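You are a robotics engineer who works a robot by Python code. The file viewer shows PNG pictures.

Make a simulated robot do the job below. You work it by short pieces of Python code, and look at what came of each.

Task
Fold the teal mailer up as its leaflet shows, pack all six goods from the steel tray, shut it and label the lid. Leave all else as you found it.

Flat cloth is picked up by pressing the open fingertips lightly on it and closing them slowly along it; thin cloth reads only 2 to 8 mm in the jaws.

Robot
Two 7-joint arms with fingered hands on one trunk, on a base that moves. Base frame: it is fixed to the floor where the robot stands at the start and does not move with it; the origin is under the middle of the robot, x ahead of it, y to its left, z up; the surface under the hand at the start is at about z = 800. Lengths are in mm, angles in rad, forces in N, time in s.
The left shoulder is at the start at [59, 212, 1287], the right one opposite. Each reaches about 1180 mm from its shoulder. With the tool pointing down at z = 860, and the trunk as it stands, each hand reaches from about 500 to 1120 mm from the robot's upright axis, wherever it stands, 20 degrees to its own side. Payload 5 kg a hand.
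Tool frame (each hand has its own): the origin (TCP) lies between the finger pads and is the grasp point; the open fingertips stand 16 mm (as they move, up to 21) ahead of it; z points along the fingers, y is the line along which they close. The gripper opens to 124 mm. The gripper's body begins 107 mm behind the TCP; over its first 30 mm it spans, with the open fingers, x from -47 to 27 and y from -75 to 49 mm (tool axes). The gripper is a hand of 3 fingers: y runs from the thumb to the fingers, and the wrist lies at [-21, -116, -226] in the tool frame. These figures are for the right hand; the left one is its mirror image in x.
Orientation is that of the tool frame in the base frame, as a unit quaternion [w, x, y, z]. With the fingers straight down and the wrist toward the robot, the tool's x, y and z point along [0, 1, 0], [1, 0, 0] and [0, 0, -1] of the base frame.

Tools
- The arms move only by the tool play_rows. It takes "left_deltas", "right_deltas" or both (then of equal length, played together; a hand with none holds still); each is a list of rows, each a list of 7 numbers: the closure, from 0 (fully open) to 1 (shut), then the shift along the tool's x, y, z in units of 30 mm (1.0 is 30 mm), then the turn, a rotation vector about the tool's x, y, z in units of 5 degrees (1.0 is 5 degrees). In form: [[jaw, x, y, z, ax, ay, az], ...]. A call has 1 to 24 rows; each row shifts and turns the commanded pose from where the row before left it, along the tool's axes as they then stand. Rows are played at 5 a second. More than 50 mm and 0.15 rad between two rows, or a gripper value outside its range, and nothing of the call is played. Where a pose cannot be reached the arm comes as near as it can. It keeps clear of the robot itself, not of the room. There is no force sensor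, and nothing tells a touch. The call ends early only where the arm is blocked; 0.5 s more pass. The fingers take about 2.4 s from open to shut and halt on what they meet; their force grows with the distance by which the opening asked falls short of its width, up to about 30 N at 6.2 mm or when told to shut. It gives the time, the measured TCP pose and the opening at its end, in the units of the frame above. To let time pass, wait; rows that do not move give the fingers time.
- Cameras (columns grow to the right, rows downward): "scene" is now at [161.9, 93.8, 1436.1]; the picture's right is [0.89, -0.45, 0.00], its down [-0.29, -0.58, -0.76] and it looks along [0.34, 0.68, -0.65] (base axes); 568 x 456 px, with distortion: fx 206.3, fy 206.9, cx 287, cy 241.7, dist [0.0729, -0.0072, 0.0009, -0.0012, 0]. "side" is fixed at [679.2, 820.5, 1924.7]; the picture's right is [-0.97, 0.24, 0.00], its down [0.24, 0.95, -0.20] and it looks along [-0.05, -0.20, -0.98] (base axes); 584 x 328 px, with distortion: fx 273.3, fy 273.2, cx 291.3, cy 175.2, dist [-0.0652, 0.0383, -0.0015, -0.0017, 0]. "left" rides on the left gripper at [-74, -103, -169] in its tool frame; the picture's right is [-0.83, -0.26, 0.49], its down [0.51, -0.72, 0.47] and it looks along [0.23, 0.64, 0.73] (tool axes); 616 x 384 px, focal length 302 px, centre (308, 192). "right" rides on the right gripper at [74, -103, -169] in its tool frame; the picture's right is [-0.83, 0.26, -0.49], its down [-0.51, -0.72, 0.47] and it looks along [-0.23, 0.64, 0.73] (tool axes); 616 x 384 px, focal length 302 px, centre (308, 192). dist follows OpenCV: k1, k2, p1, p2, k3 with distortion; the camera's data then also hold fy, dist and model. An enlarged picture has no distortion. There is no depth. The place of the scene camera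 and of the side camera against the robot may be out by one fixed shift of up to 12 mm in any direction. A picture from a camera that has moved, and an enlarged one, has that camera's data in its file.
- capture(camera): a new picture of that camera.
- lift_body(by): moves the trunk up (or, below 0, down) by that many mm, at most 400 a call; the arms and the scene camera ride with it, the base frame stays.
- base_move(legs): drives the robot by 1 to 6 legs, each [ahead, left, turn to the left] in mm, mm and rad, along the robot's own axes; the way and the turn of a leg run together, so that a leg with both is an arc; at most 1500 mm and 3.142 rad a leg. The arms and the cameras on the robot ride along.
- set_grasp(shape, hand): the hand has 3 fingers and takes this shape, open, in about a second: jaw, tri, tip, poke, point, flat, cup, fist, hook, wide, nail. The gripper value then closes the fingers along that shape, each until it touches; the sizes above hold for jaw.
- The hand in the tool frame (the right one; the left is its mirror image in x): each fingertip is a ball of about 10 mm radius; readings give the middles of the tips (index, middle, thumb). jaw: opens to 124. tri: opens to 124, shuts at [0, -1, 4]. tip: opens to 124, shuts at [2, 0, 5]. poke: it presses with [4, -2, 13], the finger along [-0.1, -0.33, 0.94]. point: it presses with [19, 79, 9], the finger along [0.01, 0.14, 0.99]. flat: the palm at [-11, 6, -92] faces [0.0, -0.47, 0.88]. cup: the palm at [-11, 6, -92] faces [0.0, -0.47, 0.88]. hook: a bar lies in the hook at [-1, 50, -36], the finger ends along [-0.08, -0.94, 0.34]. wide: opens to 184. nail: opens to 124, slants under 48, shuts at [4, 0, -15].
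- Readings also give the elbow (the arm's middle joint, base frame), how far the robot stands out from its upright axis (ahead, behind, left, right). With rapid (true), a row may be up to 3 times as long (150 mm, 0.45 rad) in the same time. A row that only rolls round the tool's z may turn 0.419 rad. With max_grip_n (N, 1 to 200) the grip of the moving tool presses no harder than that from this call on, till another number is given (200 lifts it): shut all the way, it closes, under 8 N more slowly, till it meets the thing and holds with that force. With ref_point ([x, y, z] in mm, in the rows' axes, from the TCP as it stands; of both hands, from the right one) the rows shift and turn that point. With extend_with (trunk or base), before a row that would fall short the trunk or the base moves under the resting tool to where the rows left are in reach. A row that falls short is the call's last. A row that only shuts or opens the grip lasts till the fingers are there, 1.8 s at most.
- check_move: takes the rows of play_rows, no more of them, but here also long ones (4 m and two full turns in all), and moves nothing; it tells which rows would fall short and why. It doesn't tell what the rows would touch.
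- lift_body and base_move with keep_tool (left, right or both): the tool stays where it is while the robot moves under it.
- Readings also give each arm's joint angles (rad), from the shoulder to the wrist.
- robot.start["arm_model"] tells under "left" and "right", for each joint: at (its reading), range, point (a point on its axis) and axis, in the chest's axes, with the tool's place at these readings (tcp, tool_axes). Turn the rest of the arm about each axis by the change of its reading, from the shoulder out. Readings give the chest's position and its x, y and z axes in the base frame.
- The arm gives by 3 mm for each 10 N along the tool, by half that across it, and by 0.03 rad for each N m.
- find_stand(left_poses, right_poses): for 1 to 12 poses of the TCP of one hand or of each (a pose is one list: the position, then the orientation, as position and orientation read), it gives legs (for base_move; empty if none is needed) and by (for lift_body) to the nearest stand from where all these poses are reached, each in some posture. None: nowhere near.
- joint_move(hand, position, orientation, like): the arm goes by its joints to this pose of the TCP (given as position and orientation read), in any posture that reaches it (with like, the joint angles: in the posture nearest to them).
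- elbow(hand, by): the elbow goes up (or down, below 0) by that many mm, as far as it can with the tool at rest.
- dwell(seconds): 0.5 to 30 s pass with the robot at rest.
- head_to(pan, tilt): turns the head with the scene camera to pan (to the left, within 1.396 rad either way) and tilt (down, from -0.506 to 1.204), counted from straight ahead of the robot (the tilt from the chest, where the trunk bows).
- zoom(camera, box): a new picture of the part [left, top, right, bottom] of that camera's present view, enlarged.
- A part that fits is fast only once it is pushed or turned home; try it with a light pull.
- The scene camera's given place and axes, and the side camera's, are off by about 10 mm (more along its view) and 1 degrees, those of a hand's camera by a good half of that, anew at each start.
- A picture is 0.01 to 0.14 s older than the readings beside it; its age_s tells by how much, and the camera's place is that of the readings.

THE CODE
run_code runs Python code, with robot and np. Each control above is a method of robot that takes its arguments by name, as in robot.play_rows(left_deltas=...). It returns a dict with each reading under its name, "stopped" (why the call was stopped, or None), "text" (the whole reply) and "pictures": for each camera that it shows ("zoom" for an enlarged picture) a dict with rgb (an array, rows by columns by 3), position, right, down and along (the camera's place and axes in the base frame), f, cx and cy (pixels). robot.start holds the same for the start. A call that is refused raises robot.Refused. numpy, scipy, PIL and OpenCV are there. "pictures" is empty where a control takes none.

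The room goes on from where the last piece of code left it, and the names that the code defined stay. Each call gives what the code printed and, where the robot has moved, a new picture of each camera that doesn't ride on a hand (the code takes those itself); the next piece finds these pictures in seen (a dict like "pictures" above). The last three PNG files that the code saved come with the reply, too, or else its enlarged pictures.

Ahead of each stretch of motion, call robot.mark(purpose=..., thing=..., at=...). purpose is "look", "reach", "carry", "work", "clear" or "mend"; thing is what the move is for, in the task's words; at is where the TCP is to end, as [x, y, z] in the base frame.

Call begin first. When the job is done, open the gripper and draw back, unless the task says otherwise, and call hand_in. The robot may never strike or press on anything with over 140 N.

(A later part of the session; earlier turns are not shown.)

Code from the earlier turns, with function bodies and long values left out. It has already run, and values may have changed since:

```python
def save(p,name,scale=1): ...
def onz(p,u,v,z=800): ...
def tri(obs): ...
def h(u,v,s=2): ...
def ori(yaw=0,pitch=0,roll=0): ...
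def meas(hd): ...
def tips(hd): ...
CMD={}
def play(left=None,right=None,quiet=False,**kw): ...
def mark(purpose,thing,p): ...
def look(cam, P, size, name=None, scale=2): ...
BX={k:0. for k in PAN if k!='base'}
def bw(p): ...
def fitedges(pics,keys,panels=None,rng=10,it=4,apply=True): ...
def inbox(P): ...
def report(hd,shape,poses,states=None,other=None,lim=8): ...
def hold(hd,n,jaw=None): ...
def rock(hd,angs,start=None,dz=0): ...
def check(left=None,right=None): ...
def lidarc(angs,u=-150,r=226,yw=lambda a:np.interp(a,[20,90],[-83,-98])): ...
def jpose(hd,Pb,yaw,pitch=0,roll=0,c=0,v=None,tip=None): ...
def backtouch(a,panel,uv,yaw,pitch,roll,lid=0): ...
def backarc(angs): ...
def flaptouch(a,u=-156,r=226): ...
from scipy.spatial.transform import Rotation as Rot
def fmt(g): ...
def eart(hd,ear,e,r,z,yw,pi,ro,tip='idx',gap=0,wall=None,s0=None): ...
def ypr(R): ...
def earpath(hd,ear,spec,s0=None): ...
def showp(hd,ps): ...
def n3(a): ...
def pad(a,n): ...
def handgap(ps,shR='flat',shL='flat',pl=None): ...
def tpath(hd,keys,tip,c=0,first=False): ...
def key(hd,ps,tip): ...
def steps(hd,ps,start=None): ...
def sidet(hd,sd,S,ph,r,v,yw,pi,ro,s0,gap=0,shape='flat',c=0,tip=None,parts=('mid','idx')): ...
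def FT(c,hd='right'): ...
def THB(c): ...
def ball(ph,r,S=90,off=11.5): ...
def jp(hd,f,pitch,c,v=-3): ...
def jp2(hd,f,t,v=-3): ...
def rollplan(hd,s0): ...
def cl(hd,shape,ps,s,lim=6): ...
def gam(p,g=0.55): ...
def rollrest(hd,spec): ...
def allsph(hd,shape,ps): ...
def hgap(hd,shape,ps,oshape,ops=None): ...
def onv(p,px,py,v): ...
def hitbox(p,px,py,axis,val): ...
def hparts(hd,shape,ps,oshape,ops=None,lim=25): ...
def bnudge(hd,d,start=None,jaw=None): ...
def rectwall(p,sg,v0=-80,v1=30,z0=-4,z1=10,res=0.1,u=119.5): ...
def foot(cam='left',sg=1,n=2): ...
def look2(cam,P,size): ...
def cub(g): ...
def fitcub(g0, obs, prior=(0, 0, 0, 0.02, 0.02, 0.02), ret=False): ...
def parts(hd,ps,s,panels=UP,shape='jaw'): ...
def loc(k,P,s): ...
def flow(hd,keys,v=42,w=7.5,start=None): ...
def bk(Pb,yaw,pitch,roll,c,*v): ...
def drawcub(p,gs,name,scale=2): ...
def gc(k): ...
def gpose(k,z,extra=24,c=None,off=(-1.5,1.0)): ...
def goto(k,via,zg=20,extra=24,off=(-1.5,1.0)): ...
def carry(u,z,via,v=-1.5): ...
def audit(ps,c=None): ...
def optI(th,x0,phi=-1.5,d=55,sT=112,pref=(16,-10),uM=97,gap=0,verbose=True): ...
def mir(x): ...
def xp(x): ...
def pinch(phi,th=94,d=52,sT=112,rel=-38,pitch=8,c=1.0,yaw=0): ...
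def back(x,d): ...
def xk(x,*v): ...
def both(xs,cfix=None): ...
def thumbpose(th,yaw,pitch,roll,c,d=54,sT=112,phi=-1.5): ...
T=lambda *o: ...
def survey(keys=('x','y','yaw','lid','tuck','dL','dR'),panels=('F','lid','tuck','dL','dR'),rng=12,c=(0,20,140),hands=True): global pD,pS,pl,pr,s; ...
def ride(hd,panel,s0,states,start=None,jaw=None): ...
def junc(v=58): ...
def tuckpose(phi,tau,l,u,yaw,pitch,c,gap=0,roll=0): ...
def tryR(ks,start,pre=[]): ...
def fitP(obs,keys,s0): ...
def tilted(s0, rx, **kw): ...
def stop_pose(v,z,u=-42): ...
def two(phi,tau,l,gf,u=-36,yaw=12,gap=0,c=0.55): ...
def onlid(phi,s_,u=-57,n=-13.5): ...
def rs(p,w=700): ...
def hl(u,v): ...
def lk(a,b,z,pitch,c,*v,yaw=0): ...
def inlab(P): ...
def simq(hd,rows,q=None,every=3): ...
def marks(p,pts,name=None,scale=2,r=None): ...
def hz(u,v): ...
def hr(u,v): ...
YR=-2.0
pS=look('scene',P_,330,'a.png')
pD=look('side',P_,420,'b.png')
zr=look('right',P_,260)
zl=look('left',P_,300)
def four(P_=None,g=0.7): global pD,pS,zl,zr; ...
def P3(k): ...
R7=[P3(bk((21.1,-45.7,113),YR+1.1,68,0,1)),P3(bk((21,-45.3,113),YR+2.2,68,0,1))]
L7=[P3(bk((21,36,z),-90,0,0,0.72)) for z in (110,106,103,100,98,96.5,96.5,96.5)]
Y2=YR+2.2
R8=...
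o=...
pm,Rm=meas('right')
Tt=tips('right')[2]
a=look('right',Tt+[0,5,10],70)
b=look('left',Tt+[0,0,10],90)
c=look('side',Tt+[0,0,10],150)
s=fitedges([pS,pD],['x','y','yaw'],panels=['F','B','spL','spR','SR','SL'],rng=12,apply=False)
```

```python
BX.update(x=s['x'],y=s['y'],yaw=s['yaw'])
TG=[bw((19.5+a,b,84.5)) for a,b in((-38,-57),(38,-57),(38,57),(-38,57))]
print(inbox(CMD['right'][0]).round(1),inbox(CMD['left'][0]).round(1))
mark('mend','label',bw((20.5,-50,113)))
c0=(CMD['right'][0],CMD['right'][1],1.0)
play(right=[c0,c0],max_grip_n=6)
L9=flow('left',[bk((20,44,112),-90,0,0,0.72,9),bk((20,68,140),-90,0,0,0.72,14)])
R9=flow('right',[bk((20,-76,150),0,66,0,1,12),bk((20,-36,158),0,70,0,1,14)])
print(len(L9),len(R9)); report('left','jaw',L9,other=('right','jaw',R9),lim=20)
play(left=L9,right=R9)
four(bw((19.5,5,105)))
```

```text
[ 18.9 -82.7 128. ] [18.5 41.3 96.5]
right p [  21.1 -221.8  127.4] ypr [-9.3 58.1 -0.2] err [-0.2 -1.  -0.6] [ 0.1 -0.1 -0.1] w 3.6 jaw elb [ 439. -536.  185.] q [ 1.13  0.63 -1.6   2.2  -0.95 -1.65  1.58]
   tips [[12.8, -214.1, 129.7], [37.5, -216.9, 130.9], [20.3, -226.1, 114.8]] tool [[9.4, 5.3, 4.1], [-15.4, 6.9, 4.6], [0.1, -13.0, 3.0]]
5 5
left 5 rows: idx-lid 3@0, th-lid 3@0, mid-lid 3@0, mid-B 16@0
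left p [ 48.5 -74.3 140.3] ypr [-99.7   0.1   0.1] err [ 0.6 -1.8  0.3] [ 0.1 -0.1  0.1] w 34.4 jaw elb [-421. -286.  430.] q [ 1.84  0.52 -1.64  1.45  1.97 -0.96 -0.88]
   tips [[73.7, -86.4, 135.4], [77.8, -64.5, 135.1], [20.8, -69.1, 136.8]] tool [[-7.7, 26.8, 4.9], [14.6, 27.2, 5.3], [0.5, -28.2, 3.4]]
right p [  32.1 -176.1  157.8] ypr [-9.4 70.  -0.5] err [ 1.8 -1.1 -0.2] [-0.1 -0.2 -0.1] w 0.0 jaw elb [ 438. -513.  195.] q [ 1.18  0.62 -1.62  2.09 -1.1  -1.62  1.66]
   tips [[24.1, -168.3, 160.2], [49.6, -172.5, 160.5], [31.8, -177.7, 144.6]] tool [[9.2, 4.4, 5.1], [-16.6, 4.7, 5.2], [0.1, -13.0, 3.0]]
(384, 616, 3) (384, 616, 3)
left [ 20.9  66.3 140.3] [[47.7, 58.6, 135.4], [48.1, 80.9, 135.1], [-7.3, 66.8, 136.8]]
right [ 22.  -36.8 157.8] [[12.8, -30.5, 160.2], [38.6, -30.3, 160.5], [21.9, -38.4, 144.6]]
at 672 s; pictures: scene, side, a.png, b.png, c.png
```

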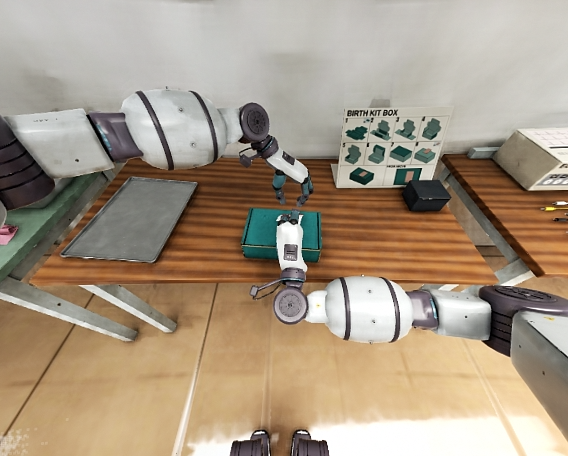

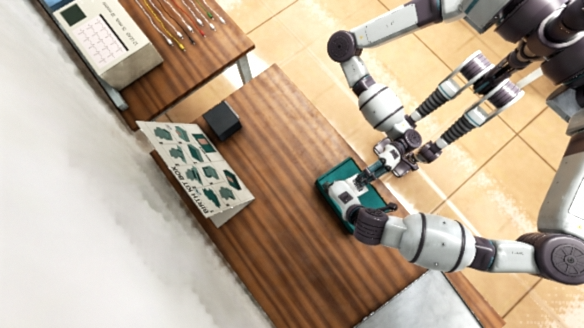

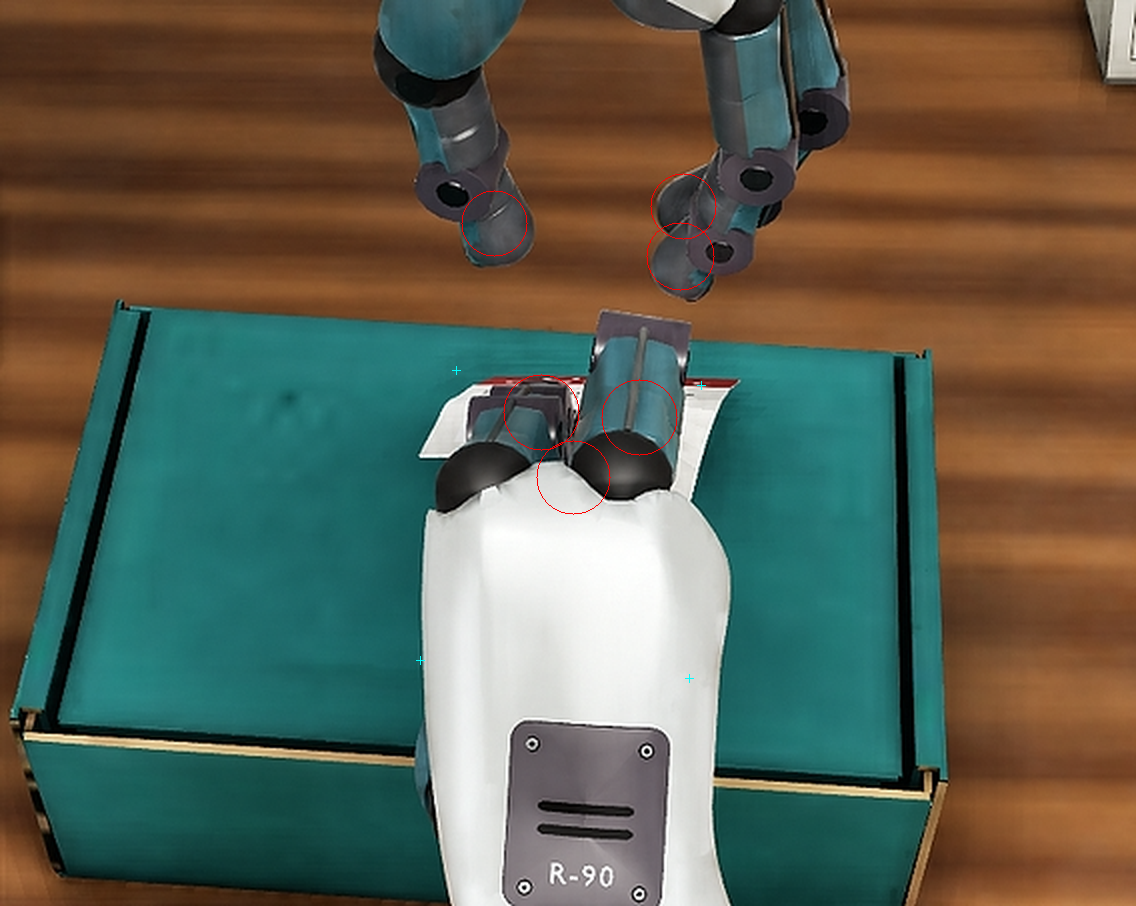

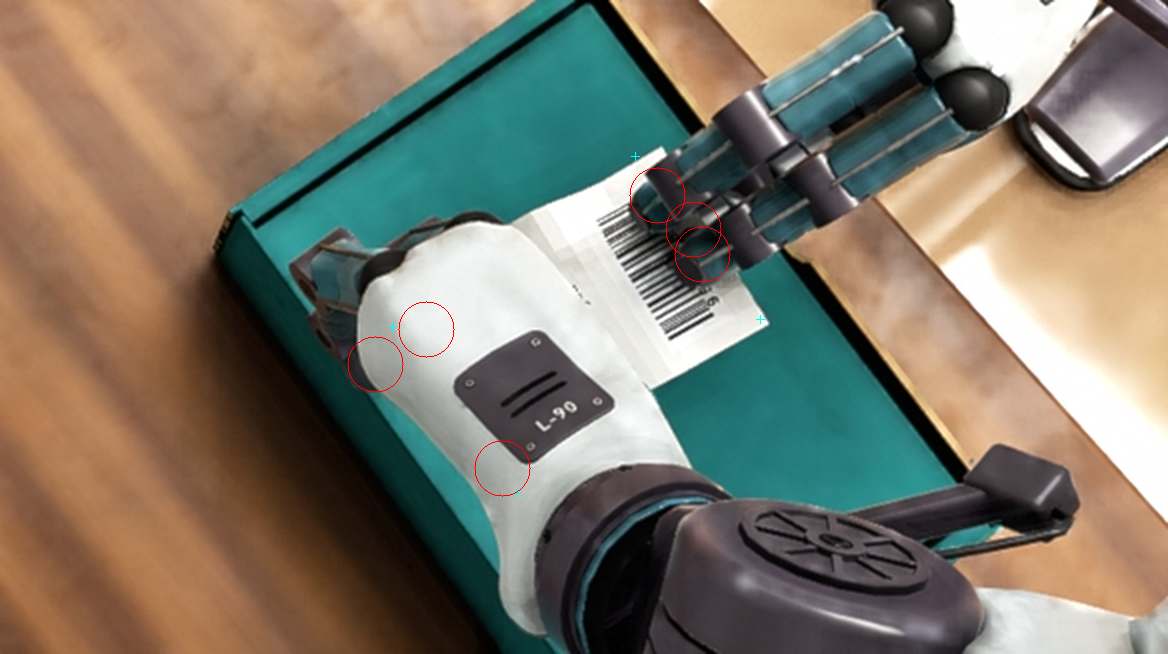

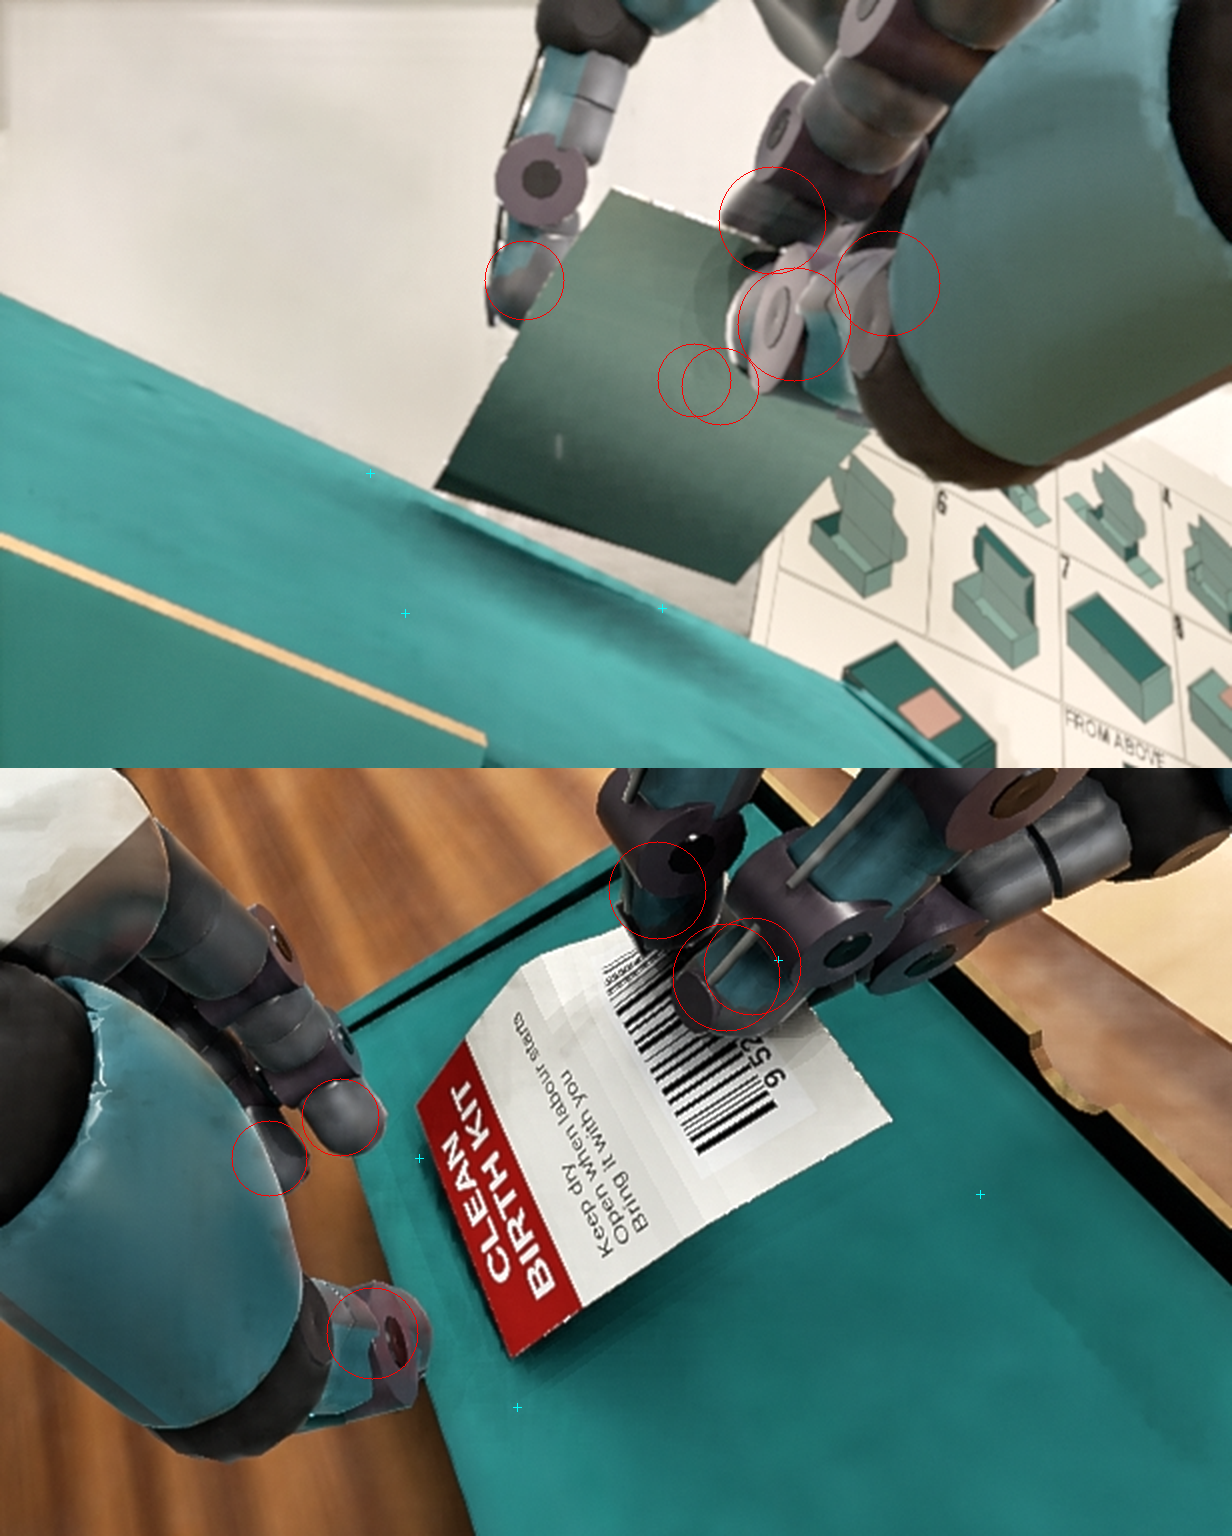

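```python
s=fitedges([pS,pD],['x','y','yaw'],panels=['F','B','spL','spR','SR','SL'],rng=6,apply=False)
o={'FL':[(zr,*h(435,488)),(zl,*h(513,1359-768))],'FR':[(zr,*h(736,585)),(zl,*h(416,1106-768)),(pS,*h(741,380))],
   'NL':[(zr,*h(611,188)),(zl,*h(892,1121-768)),(pD,*h(769,323)),(pS,*h(419,458))],'redL':[(zl,*h(581,1307-768)),(pS,*h(474,385))],'redR':[(zl,*h(467,1041-768)),(pS,*h(732,389))]}
pm,Rm=meas('right'); Q={}
for k,v in o.items():
    X,e=tri(v); Q[k]=inbox(X); print(k,Q[k].round(1),np.round(e,1),'tool',(Rm.T@(X-pm)).round(1))
print('NR',inbox(onz(pD,*h(663,148),z=148)).round(1))
print('lid corners (scene)',[inbox(onz(pS,*h(*q),z=84)).round(1) for q in((152,311),(895,355),(58,723),(900,777))])
```

```text
fit {'x': 16.7, 'y': -135.6, 'yaw': -9.8} n [172, 105] med 0.59
FL [-6.6 52.5 87.4] [1.7 1.7] tool [ 28.9 -35.5 107.9]
FR [68.4 49.1 95.8] [0.8 1.2 0.6] tool [-46.2 -28.9 102. ]
NL [-19.1 -38.7 149.1] [1.5 1.1 0.8 0.3] tool [41.2 -8.7  1.1]
redL [-10.8  28.5 107.7] [0.5 0.5] tool [ 33.  -24.6  78.4]
redR [ 64.5  24.7 115.7] [1. 1.] tool [-42.3 -18.6  72.3]
NR [ 51.4 -46.5 148. ]
lid corners (scene) [array([-116.7,   75.6,   84. ]), array([117.8,  75.8,  84. ]), array([-115.8,  -86. ,   84. ]), array([115.8, -85.9,  84. ])]
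at 672 s; pictures: none, as the robot has not moved
```

```python
BX.update(y=-135.8)
TG=[bw((19.5+a,b,84)) for a,b in((-38,-57),(38,-57),(38,57),(-38,57))]
w_=Q['FR']-Q['FL']; l_=Q['FL']-Q['NL']; w_/=np.linalg.norm(w_); l_/=np.linalg.norm(l_)
sl_=np.arcsin(-l_[2])
Rc,_=Rot.align_vectors([[1,0,0],[0,np.cos(sl_),-np.sin(sl_)]],[w_,l_],weights=[1,2])
print('corr rotvec',np.degrees(Rc.as_rotvec()).round(1))
Rb=Rot.from_euler('z',BX['yaw'],degrees=True).as_matrix()
RC=Rb@Rc.as_matrix()@Rb.T@CMD['right'][1]
def rp(Pb,dp,c,f=1.0):
    R=Rb@Rot.from_euler('x',dp,degrees=True).as_matrix()@Rot.from_rotvec(Rc.as_rotvec()*f).as_matrix()@Rb.T@R_h
    return (bw(Pb),R,c)
R_h=CMD['right'][1].copy()
R10=[rp((21,-35,159),0,1,0.5),rp((22,-34,158),0,1),rp((22,-33,152),0,1),rp((22,-38,144),-0.5,1),rp((22,-43,136),-1,1),rp((22,-47,128),-1.5,1),rp((22,-49,122),-2,1),rp((22,-50,117),-2,1)]
L10=flow('left',[bk((20,58,136),-90,0.5,0,0.72,3.5),bk((20,29,112),-90,1.5,0,0.72,8)])
print(ypr(R10[-1][1]).round(1),len(L10),steps('right',R10)); report('right','jaw',R10,lim=12); report('left','jaw',L10,other=('right','jaw',R10),lim=20)
if check(left=L10,right=R10):
    play(left=L10,right=R10); four()
```

```text
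corr rotvec [0.5 6.7 3. ]
[-23.7  67.6  18. ] 8 [(2, 3.7), (2, 3.7), (6, 0.0), (9, 0.5), (9, 0.5), (9, 0.5), (6, 0.5), (5, 0.0)]
right 8 rows: th-tuck 9@7, th-lid 9@7, th-F 10@7
left 8 rows: th-lid 10@7, idx-lid 12@7, mid-lid 12@7
left p [  42.9 -112.4  113.2] ypr [-99.7   1.4   0.2] err [ 1.6 -1.8  1.2] [0.2 0.  0.1] w 34.4 jaw elb [-448. -295.  415.] q [ 1.8   0.58 -1.65  1.57  1.92 -0.89 -0.84]
   tips [[68.1, -124.5, 108.9], [72.3, -102.6, 108.6], [15.3, -107.2, 109.1]] tool [[-7.7, 26.8, 4.9], [14.6, 27.2, 5.3], [0.5, -28.2, 3.4]]
right p [  30.8 -190.6  116.8] ypr [-23.1  67.5  17.6] err [ 0.9 -1.8 -0.2] [-0.2 -0.1  0.2] w 0.0 jaw elb [ 443. -536.  183.] q [ 1.13  0.64 -1.64  2.05 -1.14 -1.6   1.84]
   tips [[22.7, -184.0, 118.6], [48.2, -186.1, 117.3], [28.9, -192.4, 103.7]] tool [[9.0, 2.8, 4.9], [-16.6, 4.7, 5.2], [0.1, -13.0, 3.0]]
(384, 616, 3) (384, 616, 3)
left [ 21.9  27.5 113.2] [[48.8, 19.8, 108.9], [49.2, 42.2, 108.6], [-6.2, 28.0, 109.1]]
right [ 23.2 -51.6 116.8] [[14.1, -46.5, 118.6], [39.6, -44.2, 117.3], [21.7, -53.6, 103.7]]
at 674 s; pictures: scene, side, a.png, b.png, c.png
```

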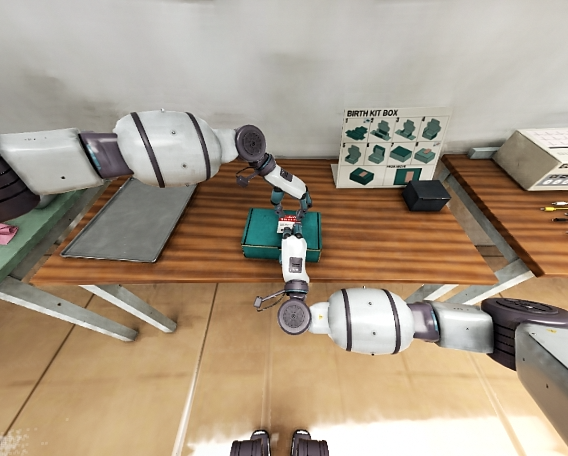

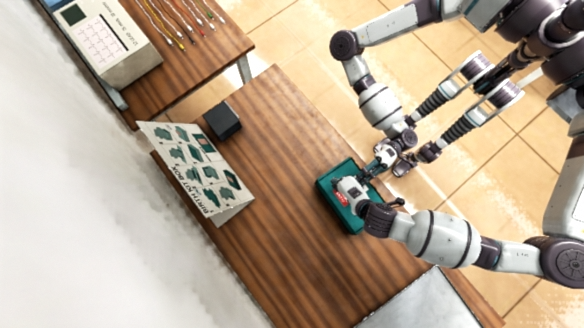

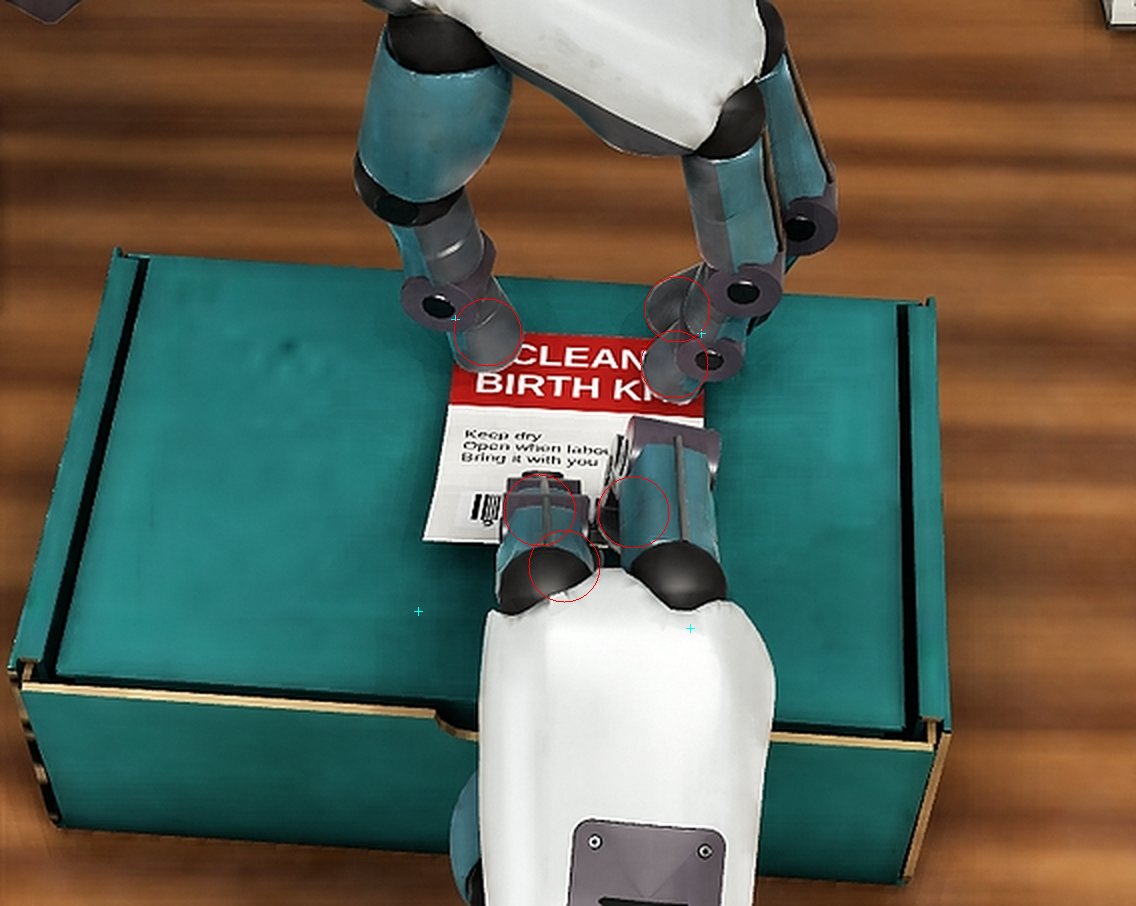

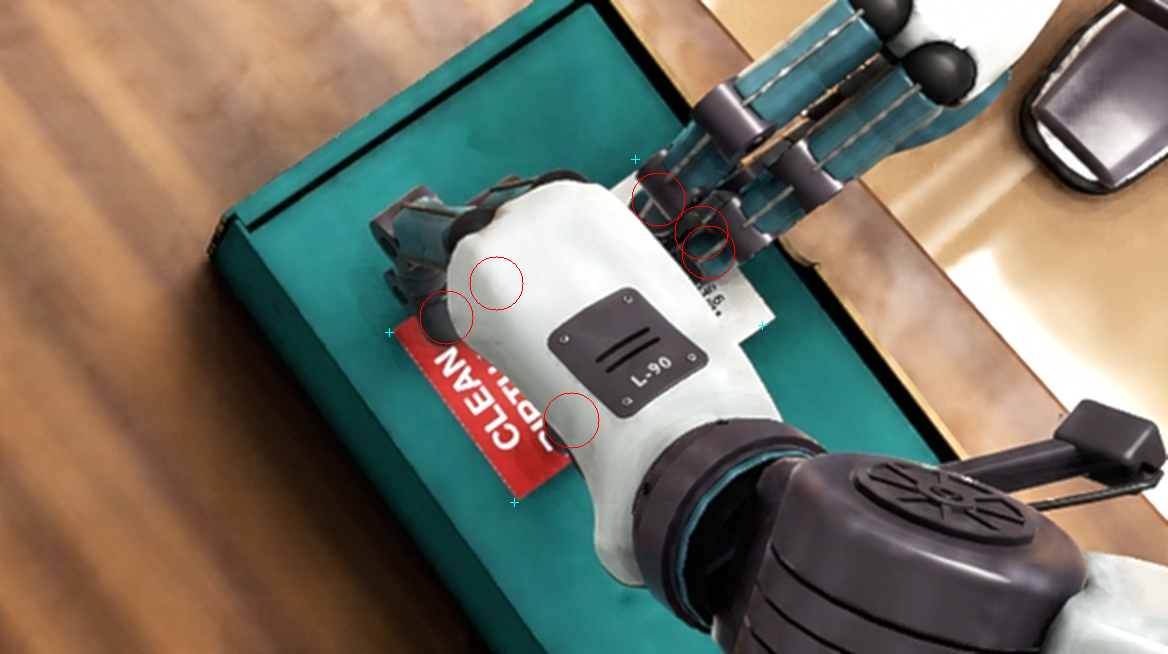

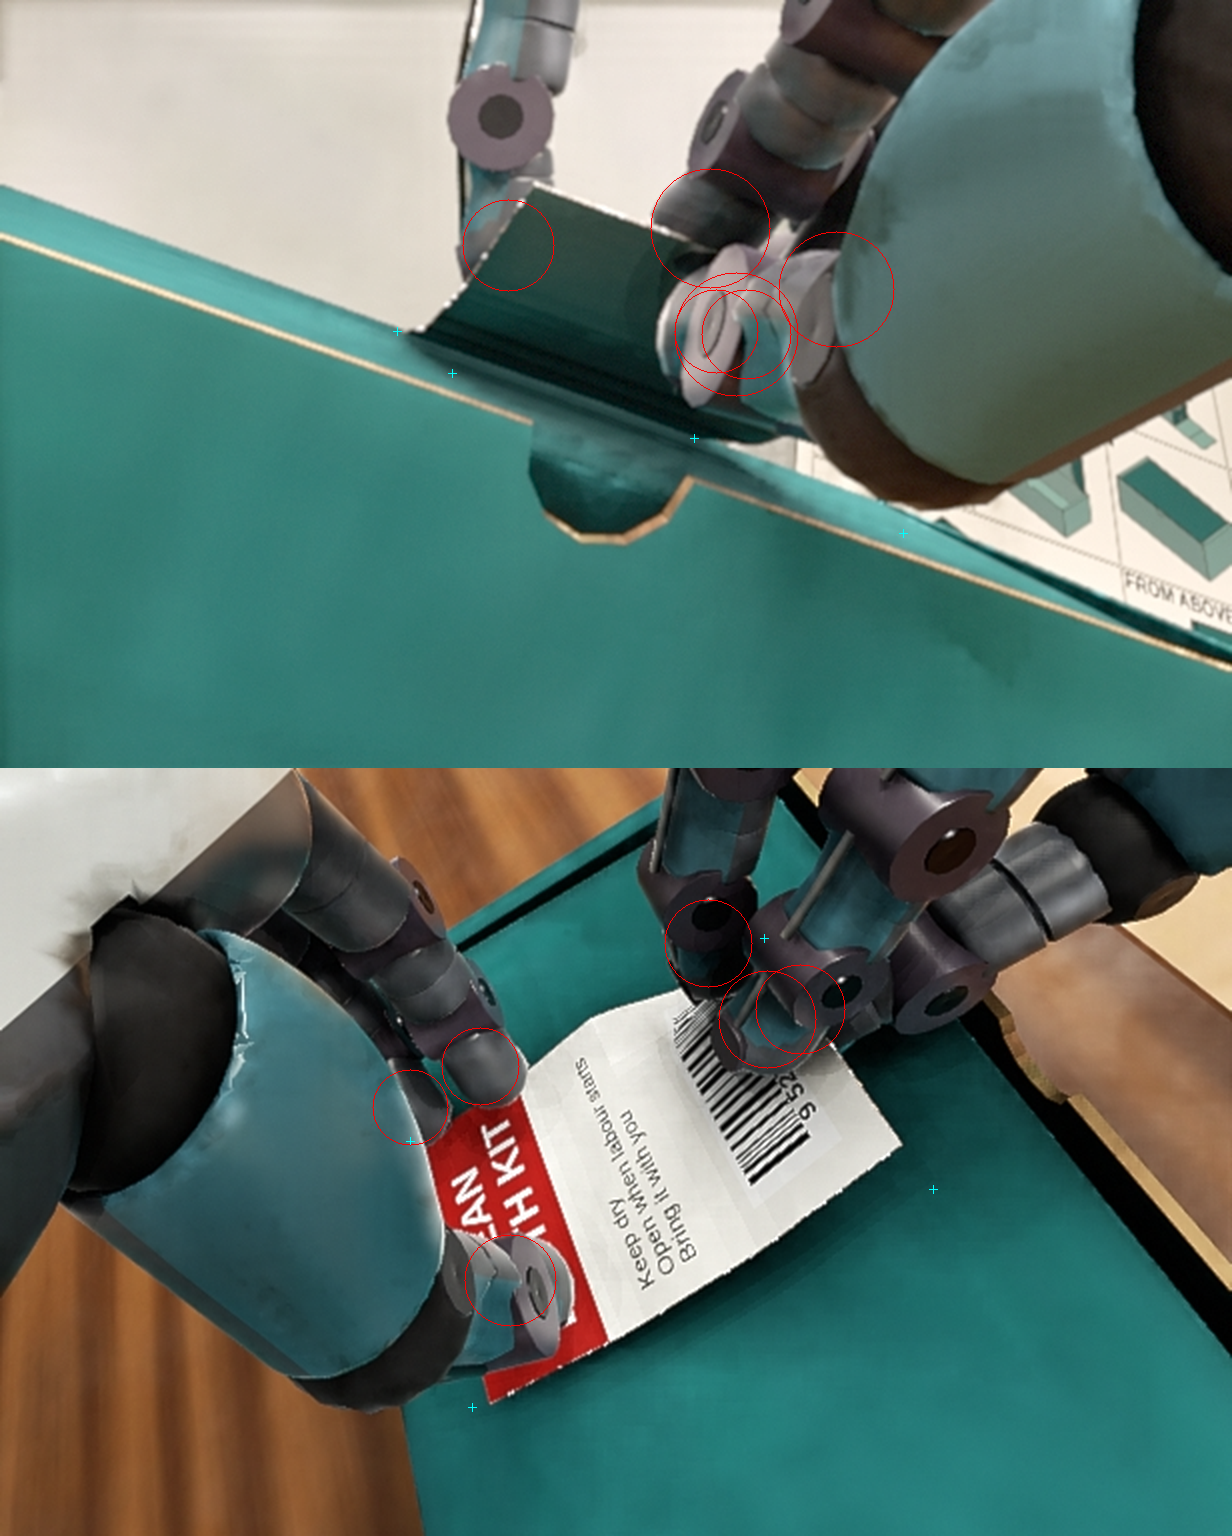

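```python
L11=[P3(bk((19,29,z),-90,1.5,0,0.72)) for z in (107,103,100,97,94,91.5,91.5,91.5,91.5,91.5,91.5,91.5)]
R11=[rp((22,-48,117),-2,1)]
mark('work','label',L11[-1][0])
play(left=L11,right=R11)
play(right=[rp((22,-48,117),-2,0.87)]*2,max_grip_n=14)
four()
```

```text
left p [  40.8 -111.1  100.5] ypr [-99.7   1.1   0.4] err [ 0.4 -0.6  9. ] [0.4 0.3 0.1] w 33.3 jaw elb [-444. -298.  413.] q [ 1.79  0.57 -1.66  1.55  1.92 -0.88 -0.86]
   tips [[66.0, -123.2, 96.1], [70.1, -101.3, 95.8], [13.1, -105.8, 96.6]] tool [[-7.7, 26.8, 4.9], [14.6, 27.2, 5.3], [0.5, -28.2, 3.4]]
right p [  31.  -188.8  116.5] ypr [-23.1  67.5  17.6] err [ 0.8 -1.9 -0.5] [-0.2 -0.1  0.2] w 0.0 jaw elb [ 443. -536.  183.] q [ 1.13  0.64 -1.63  2.05 -1.13 -1.59  1.84]
   tips [[22.9, -182.2, 118.3], [46.0, -184.1, 118.1], [29.2, -190.5, 103.4]] tool [[9.0, 2.8, 4.9], [-14.0, 5.4, 4.8], [0.1, -13.0, 3.0]]
right p [  31.9 -188.4  119.2] ypr [-23.   67.4  17.3] err [ 1.7 -1.5  2.2] [-0.4 -0.1  0.1] w 21.7 jaw elb [ 442. -534.  184.] q [ 1.13  0.64 -1.63  2.05 -1.13 -1.59  1.84]
   tips [[25.7, -177.1, 133.8], [49.3, -179.2, 131.7], [28.9, -193.9, 95.6]] tool [[9.2, 16.5, 4.7], [-14.6, 17.4, 5.1], [-0.4, -24.2, 3.3]]
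(384, 616, 3) (384, 616, 3)
left [ 19.9  28.6 100. ] [[47.4, 19.8, 95.6], [47.2, 43.3, 95.3], [-8.6, 28.8, 96.7]]
right [ 24.  -49.2 119.2] [[15.9, -39.1, 133.8], [39.5, -37.2, 131.7], [22.0, -55.2, 95.6]]
at 679 s; pictures: scene, side, a.png, b.png, c.png
```

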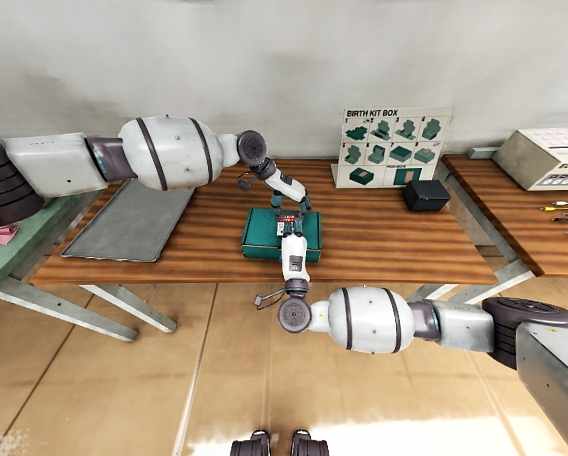

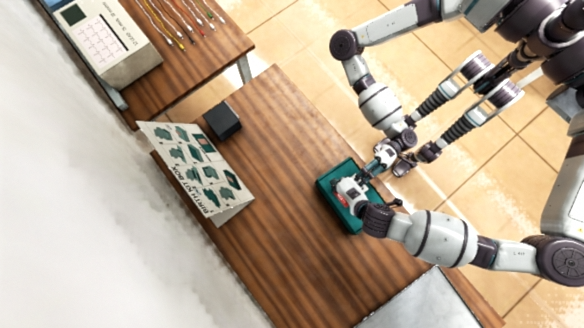

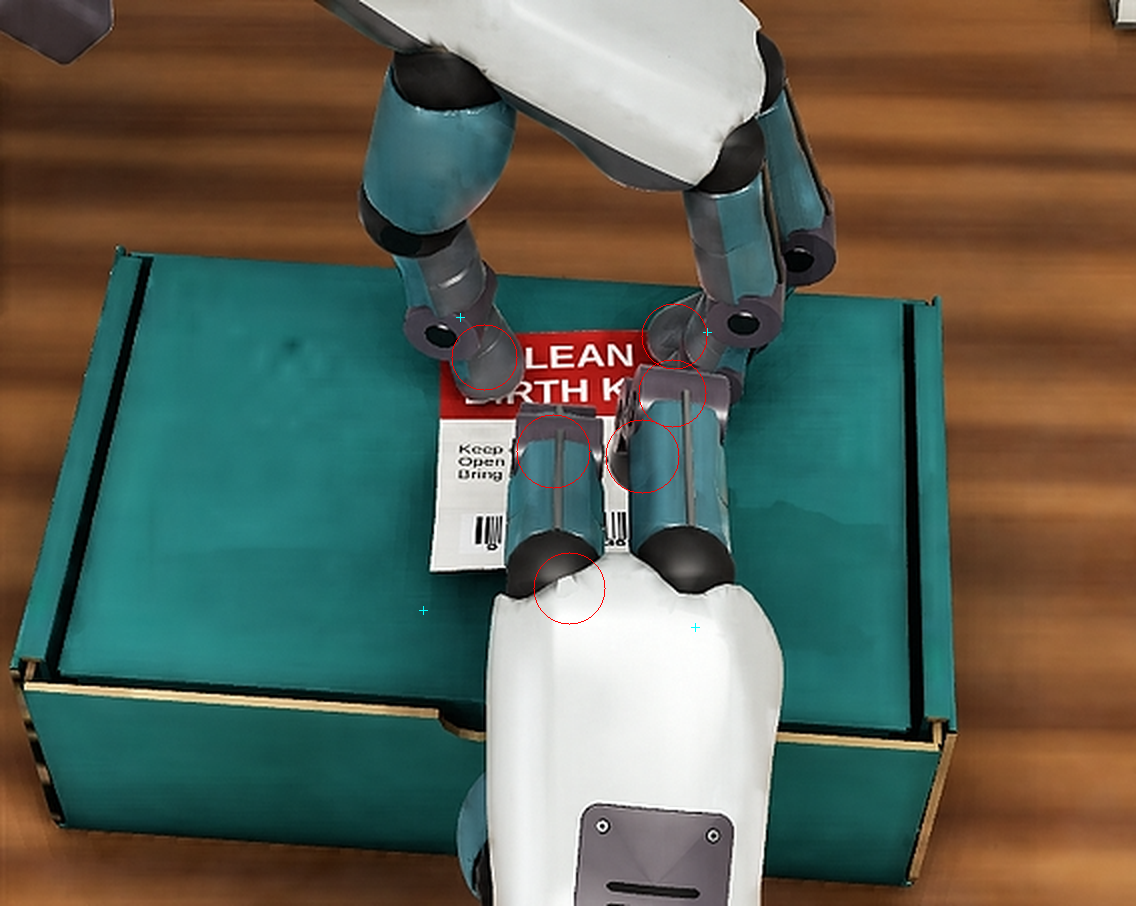

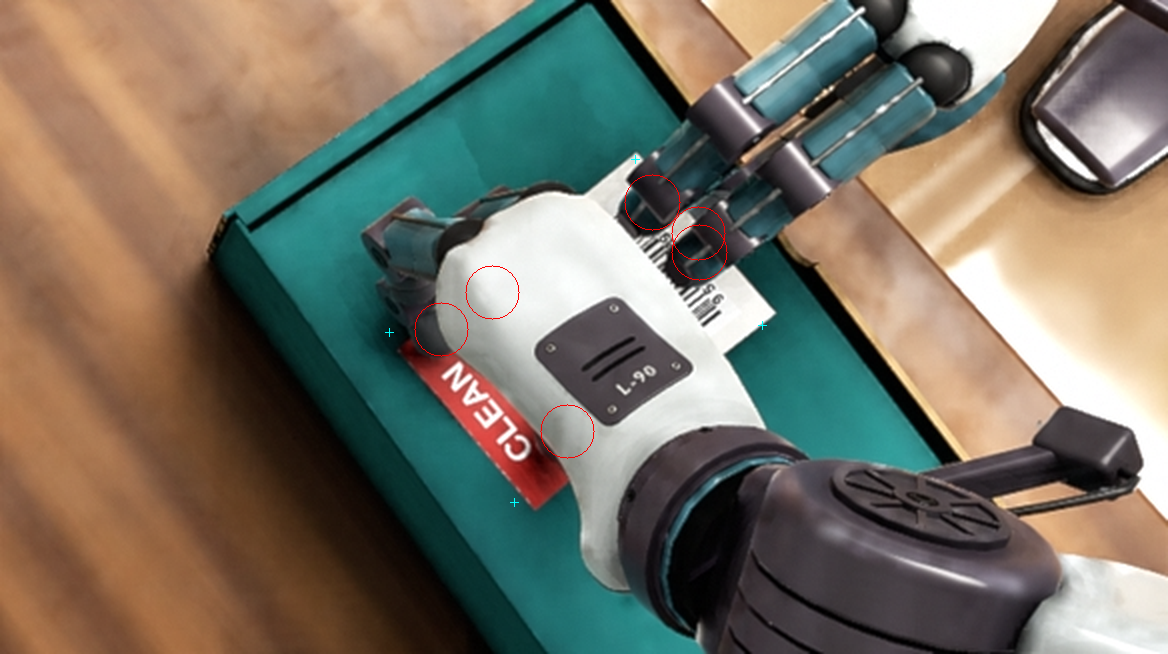

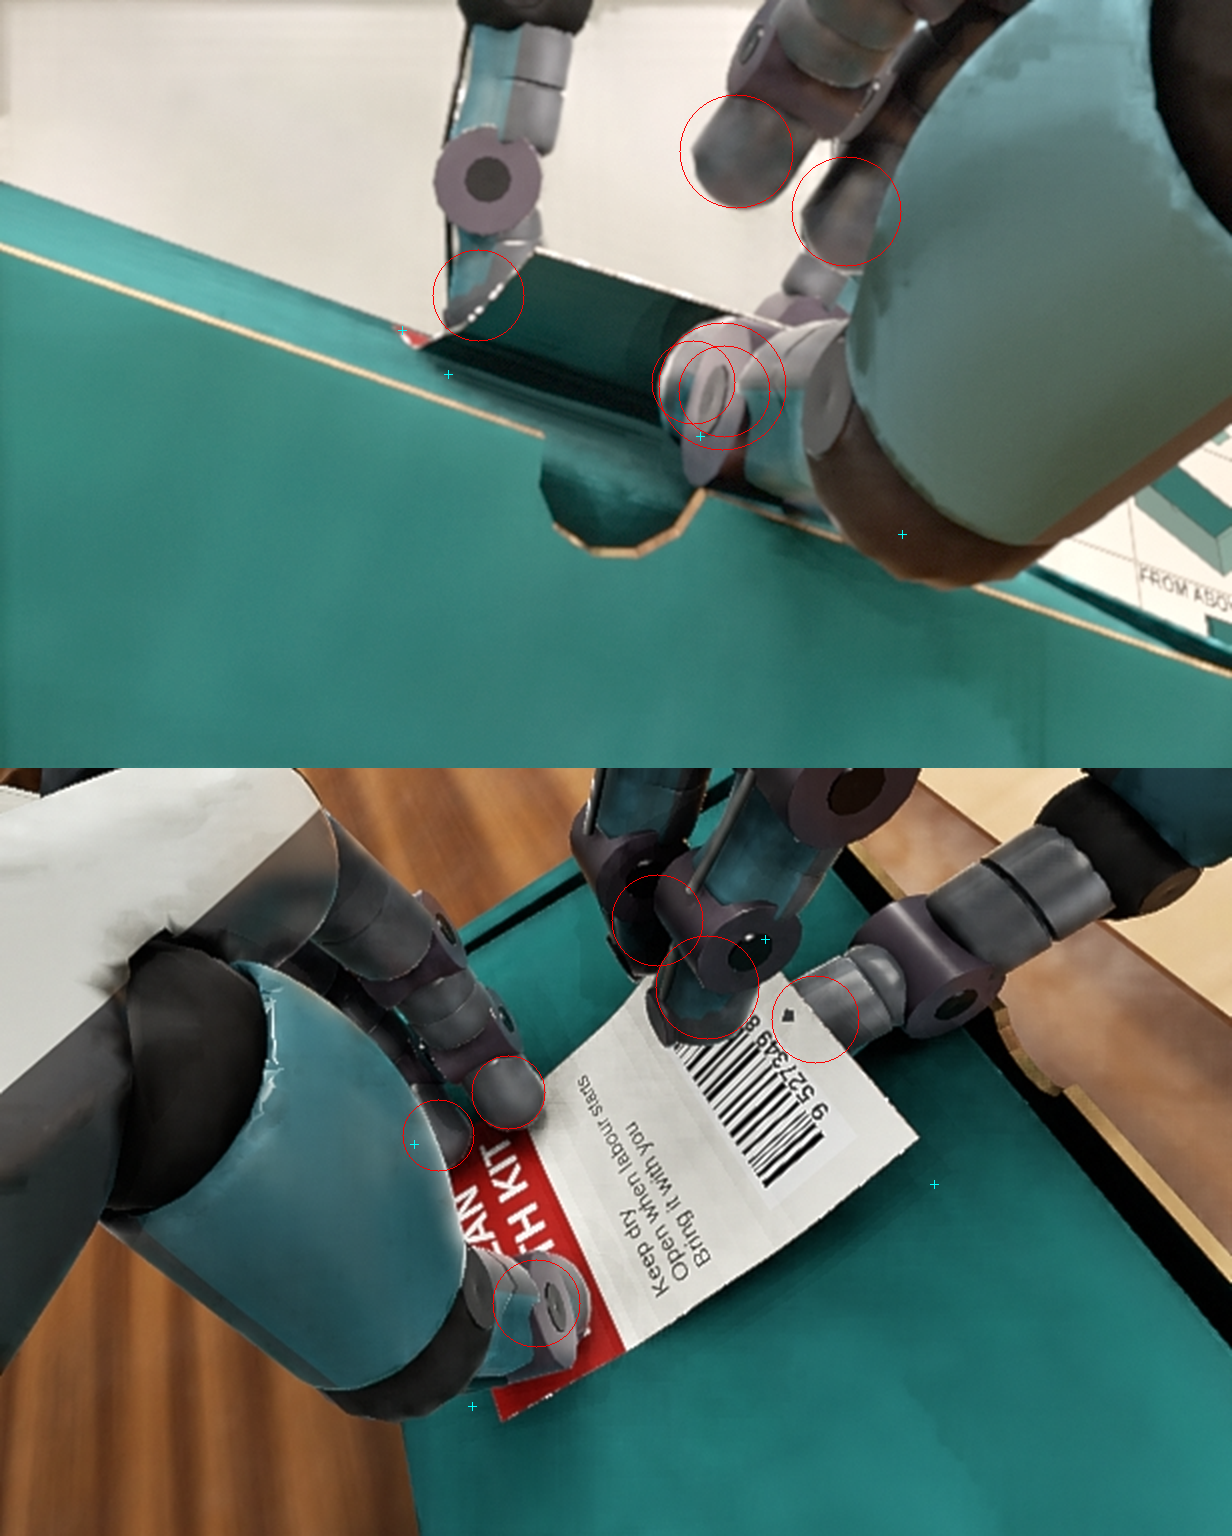

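```python
R12=[rp((22,-48,120),-2,0.87),rp((22,-50,122),-2,0.87),rp((22,-54,122),-2.5,0.87),rp((22,-58,122),-3,0.87),rp((22,-63,122),-3.5,0.87)]
mark('clear','label',bw((22,-85,125)))
play(right=R12)
four()
```

```text
right p [  28.6 -201.5  122.2] ypr [-22.1  66.4  16.4] err [1.  0.2 0.2] [ 0.1 -0.4  0. ] w 17.3 jaw elb [ 444. -537.  182.] q [ 1.13  0.64 -1.64  2.09 -1.12 -1.61  1.81]
   tips [[22.4, -189.9, 136.6], [46.0, -192.1, 134.5], [25.8, -205.7, 103.1]] tool [[9.2, 16.5, 4.7], [-14.6, 17.4, 5.1], [0.1, -19.5, 3.3]]
(384, 616, 3) (384, 616, 3)
left [ 20.3  26.9 100.9] [[47.8, 18.2, 96.5], [47.5, 41.7, 96.1], [-7.2, 25.8, 95.8]]
right [ 22.9 -62.7 122.2] [[14.8, -52.3, 136.6], [38.5, -50.5, 134.5], [20.9, -67.3, 103.1]]
at 681 s; pictures: scene, side, a.png, b.png, c.png
```

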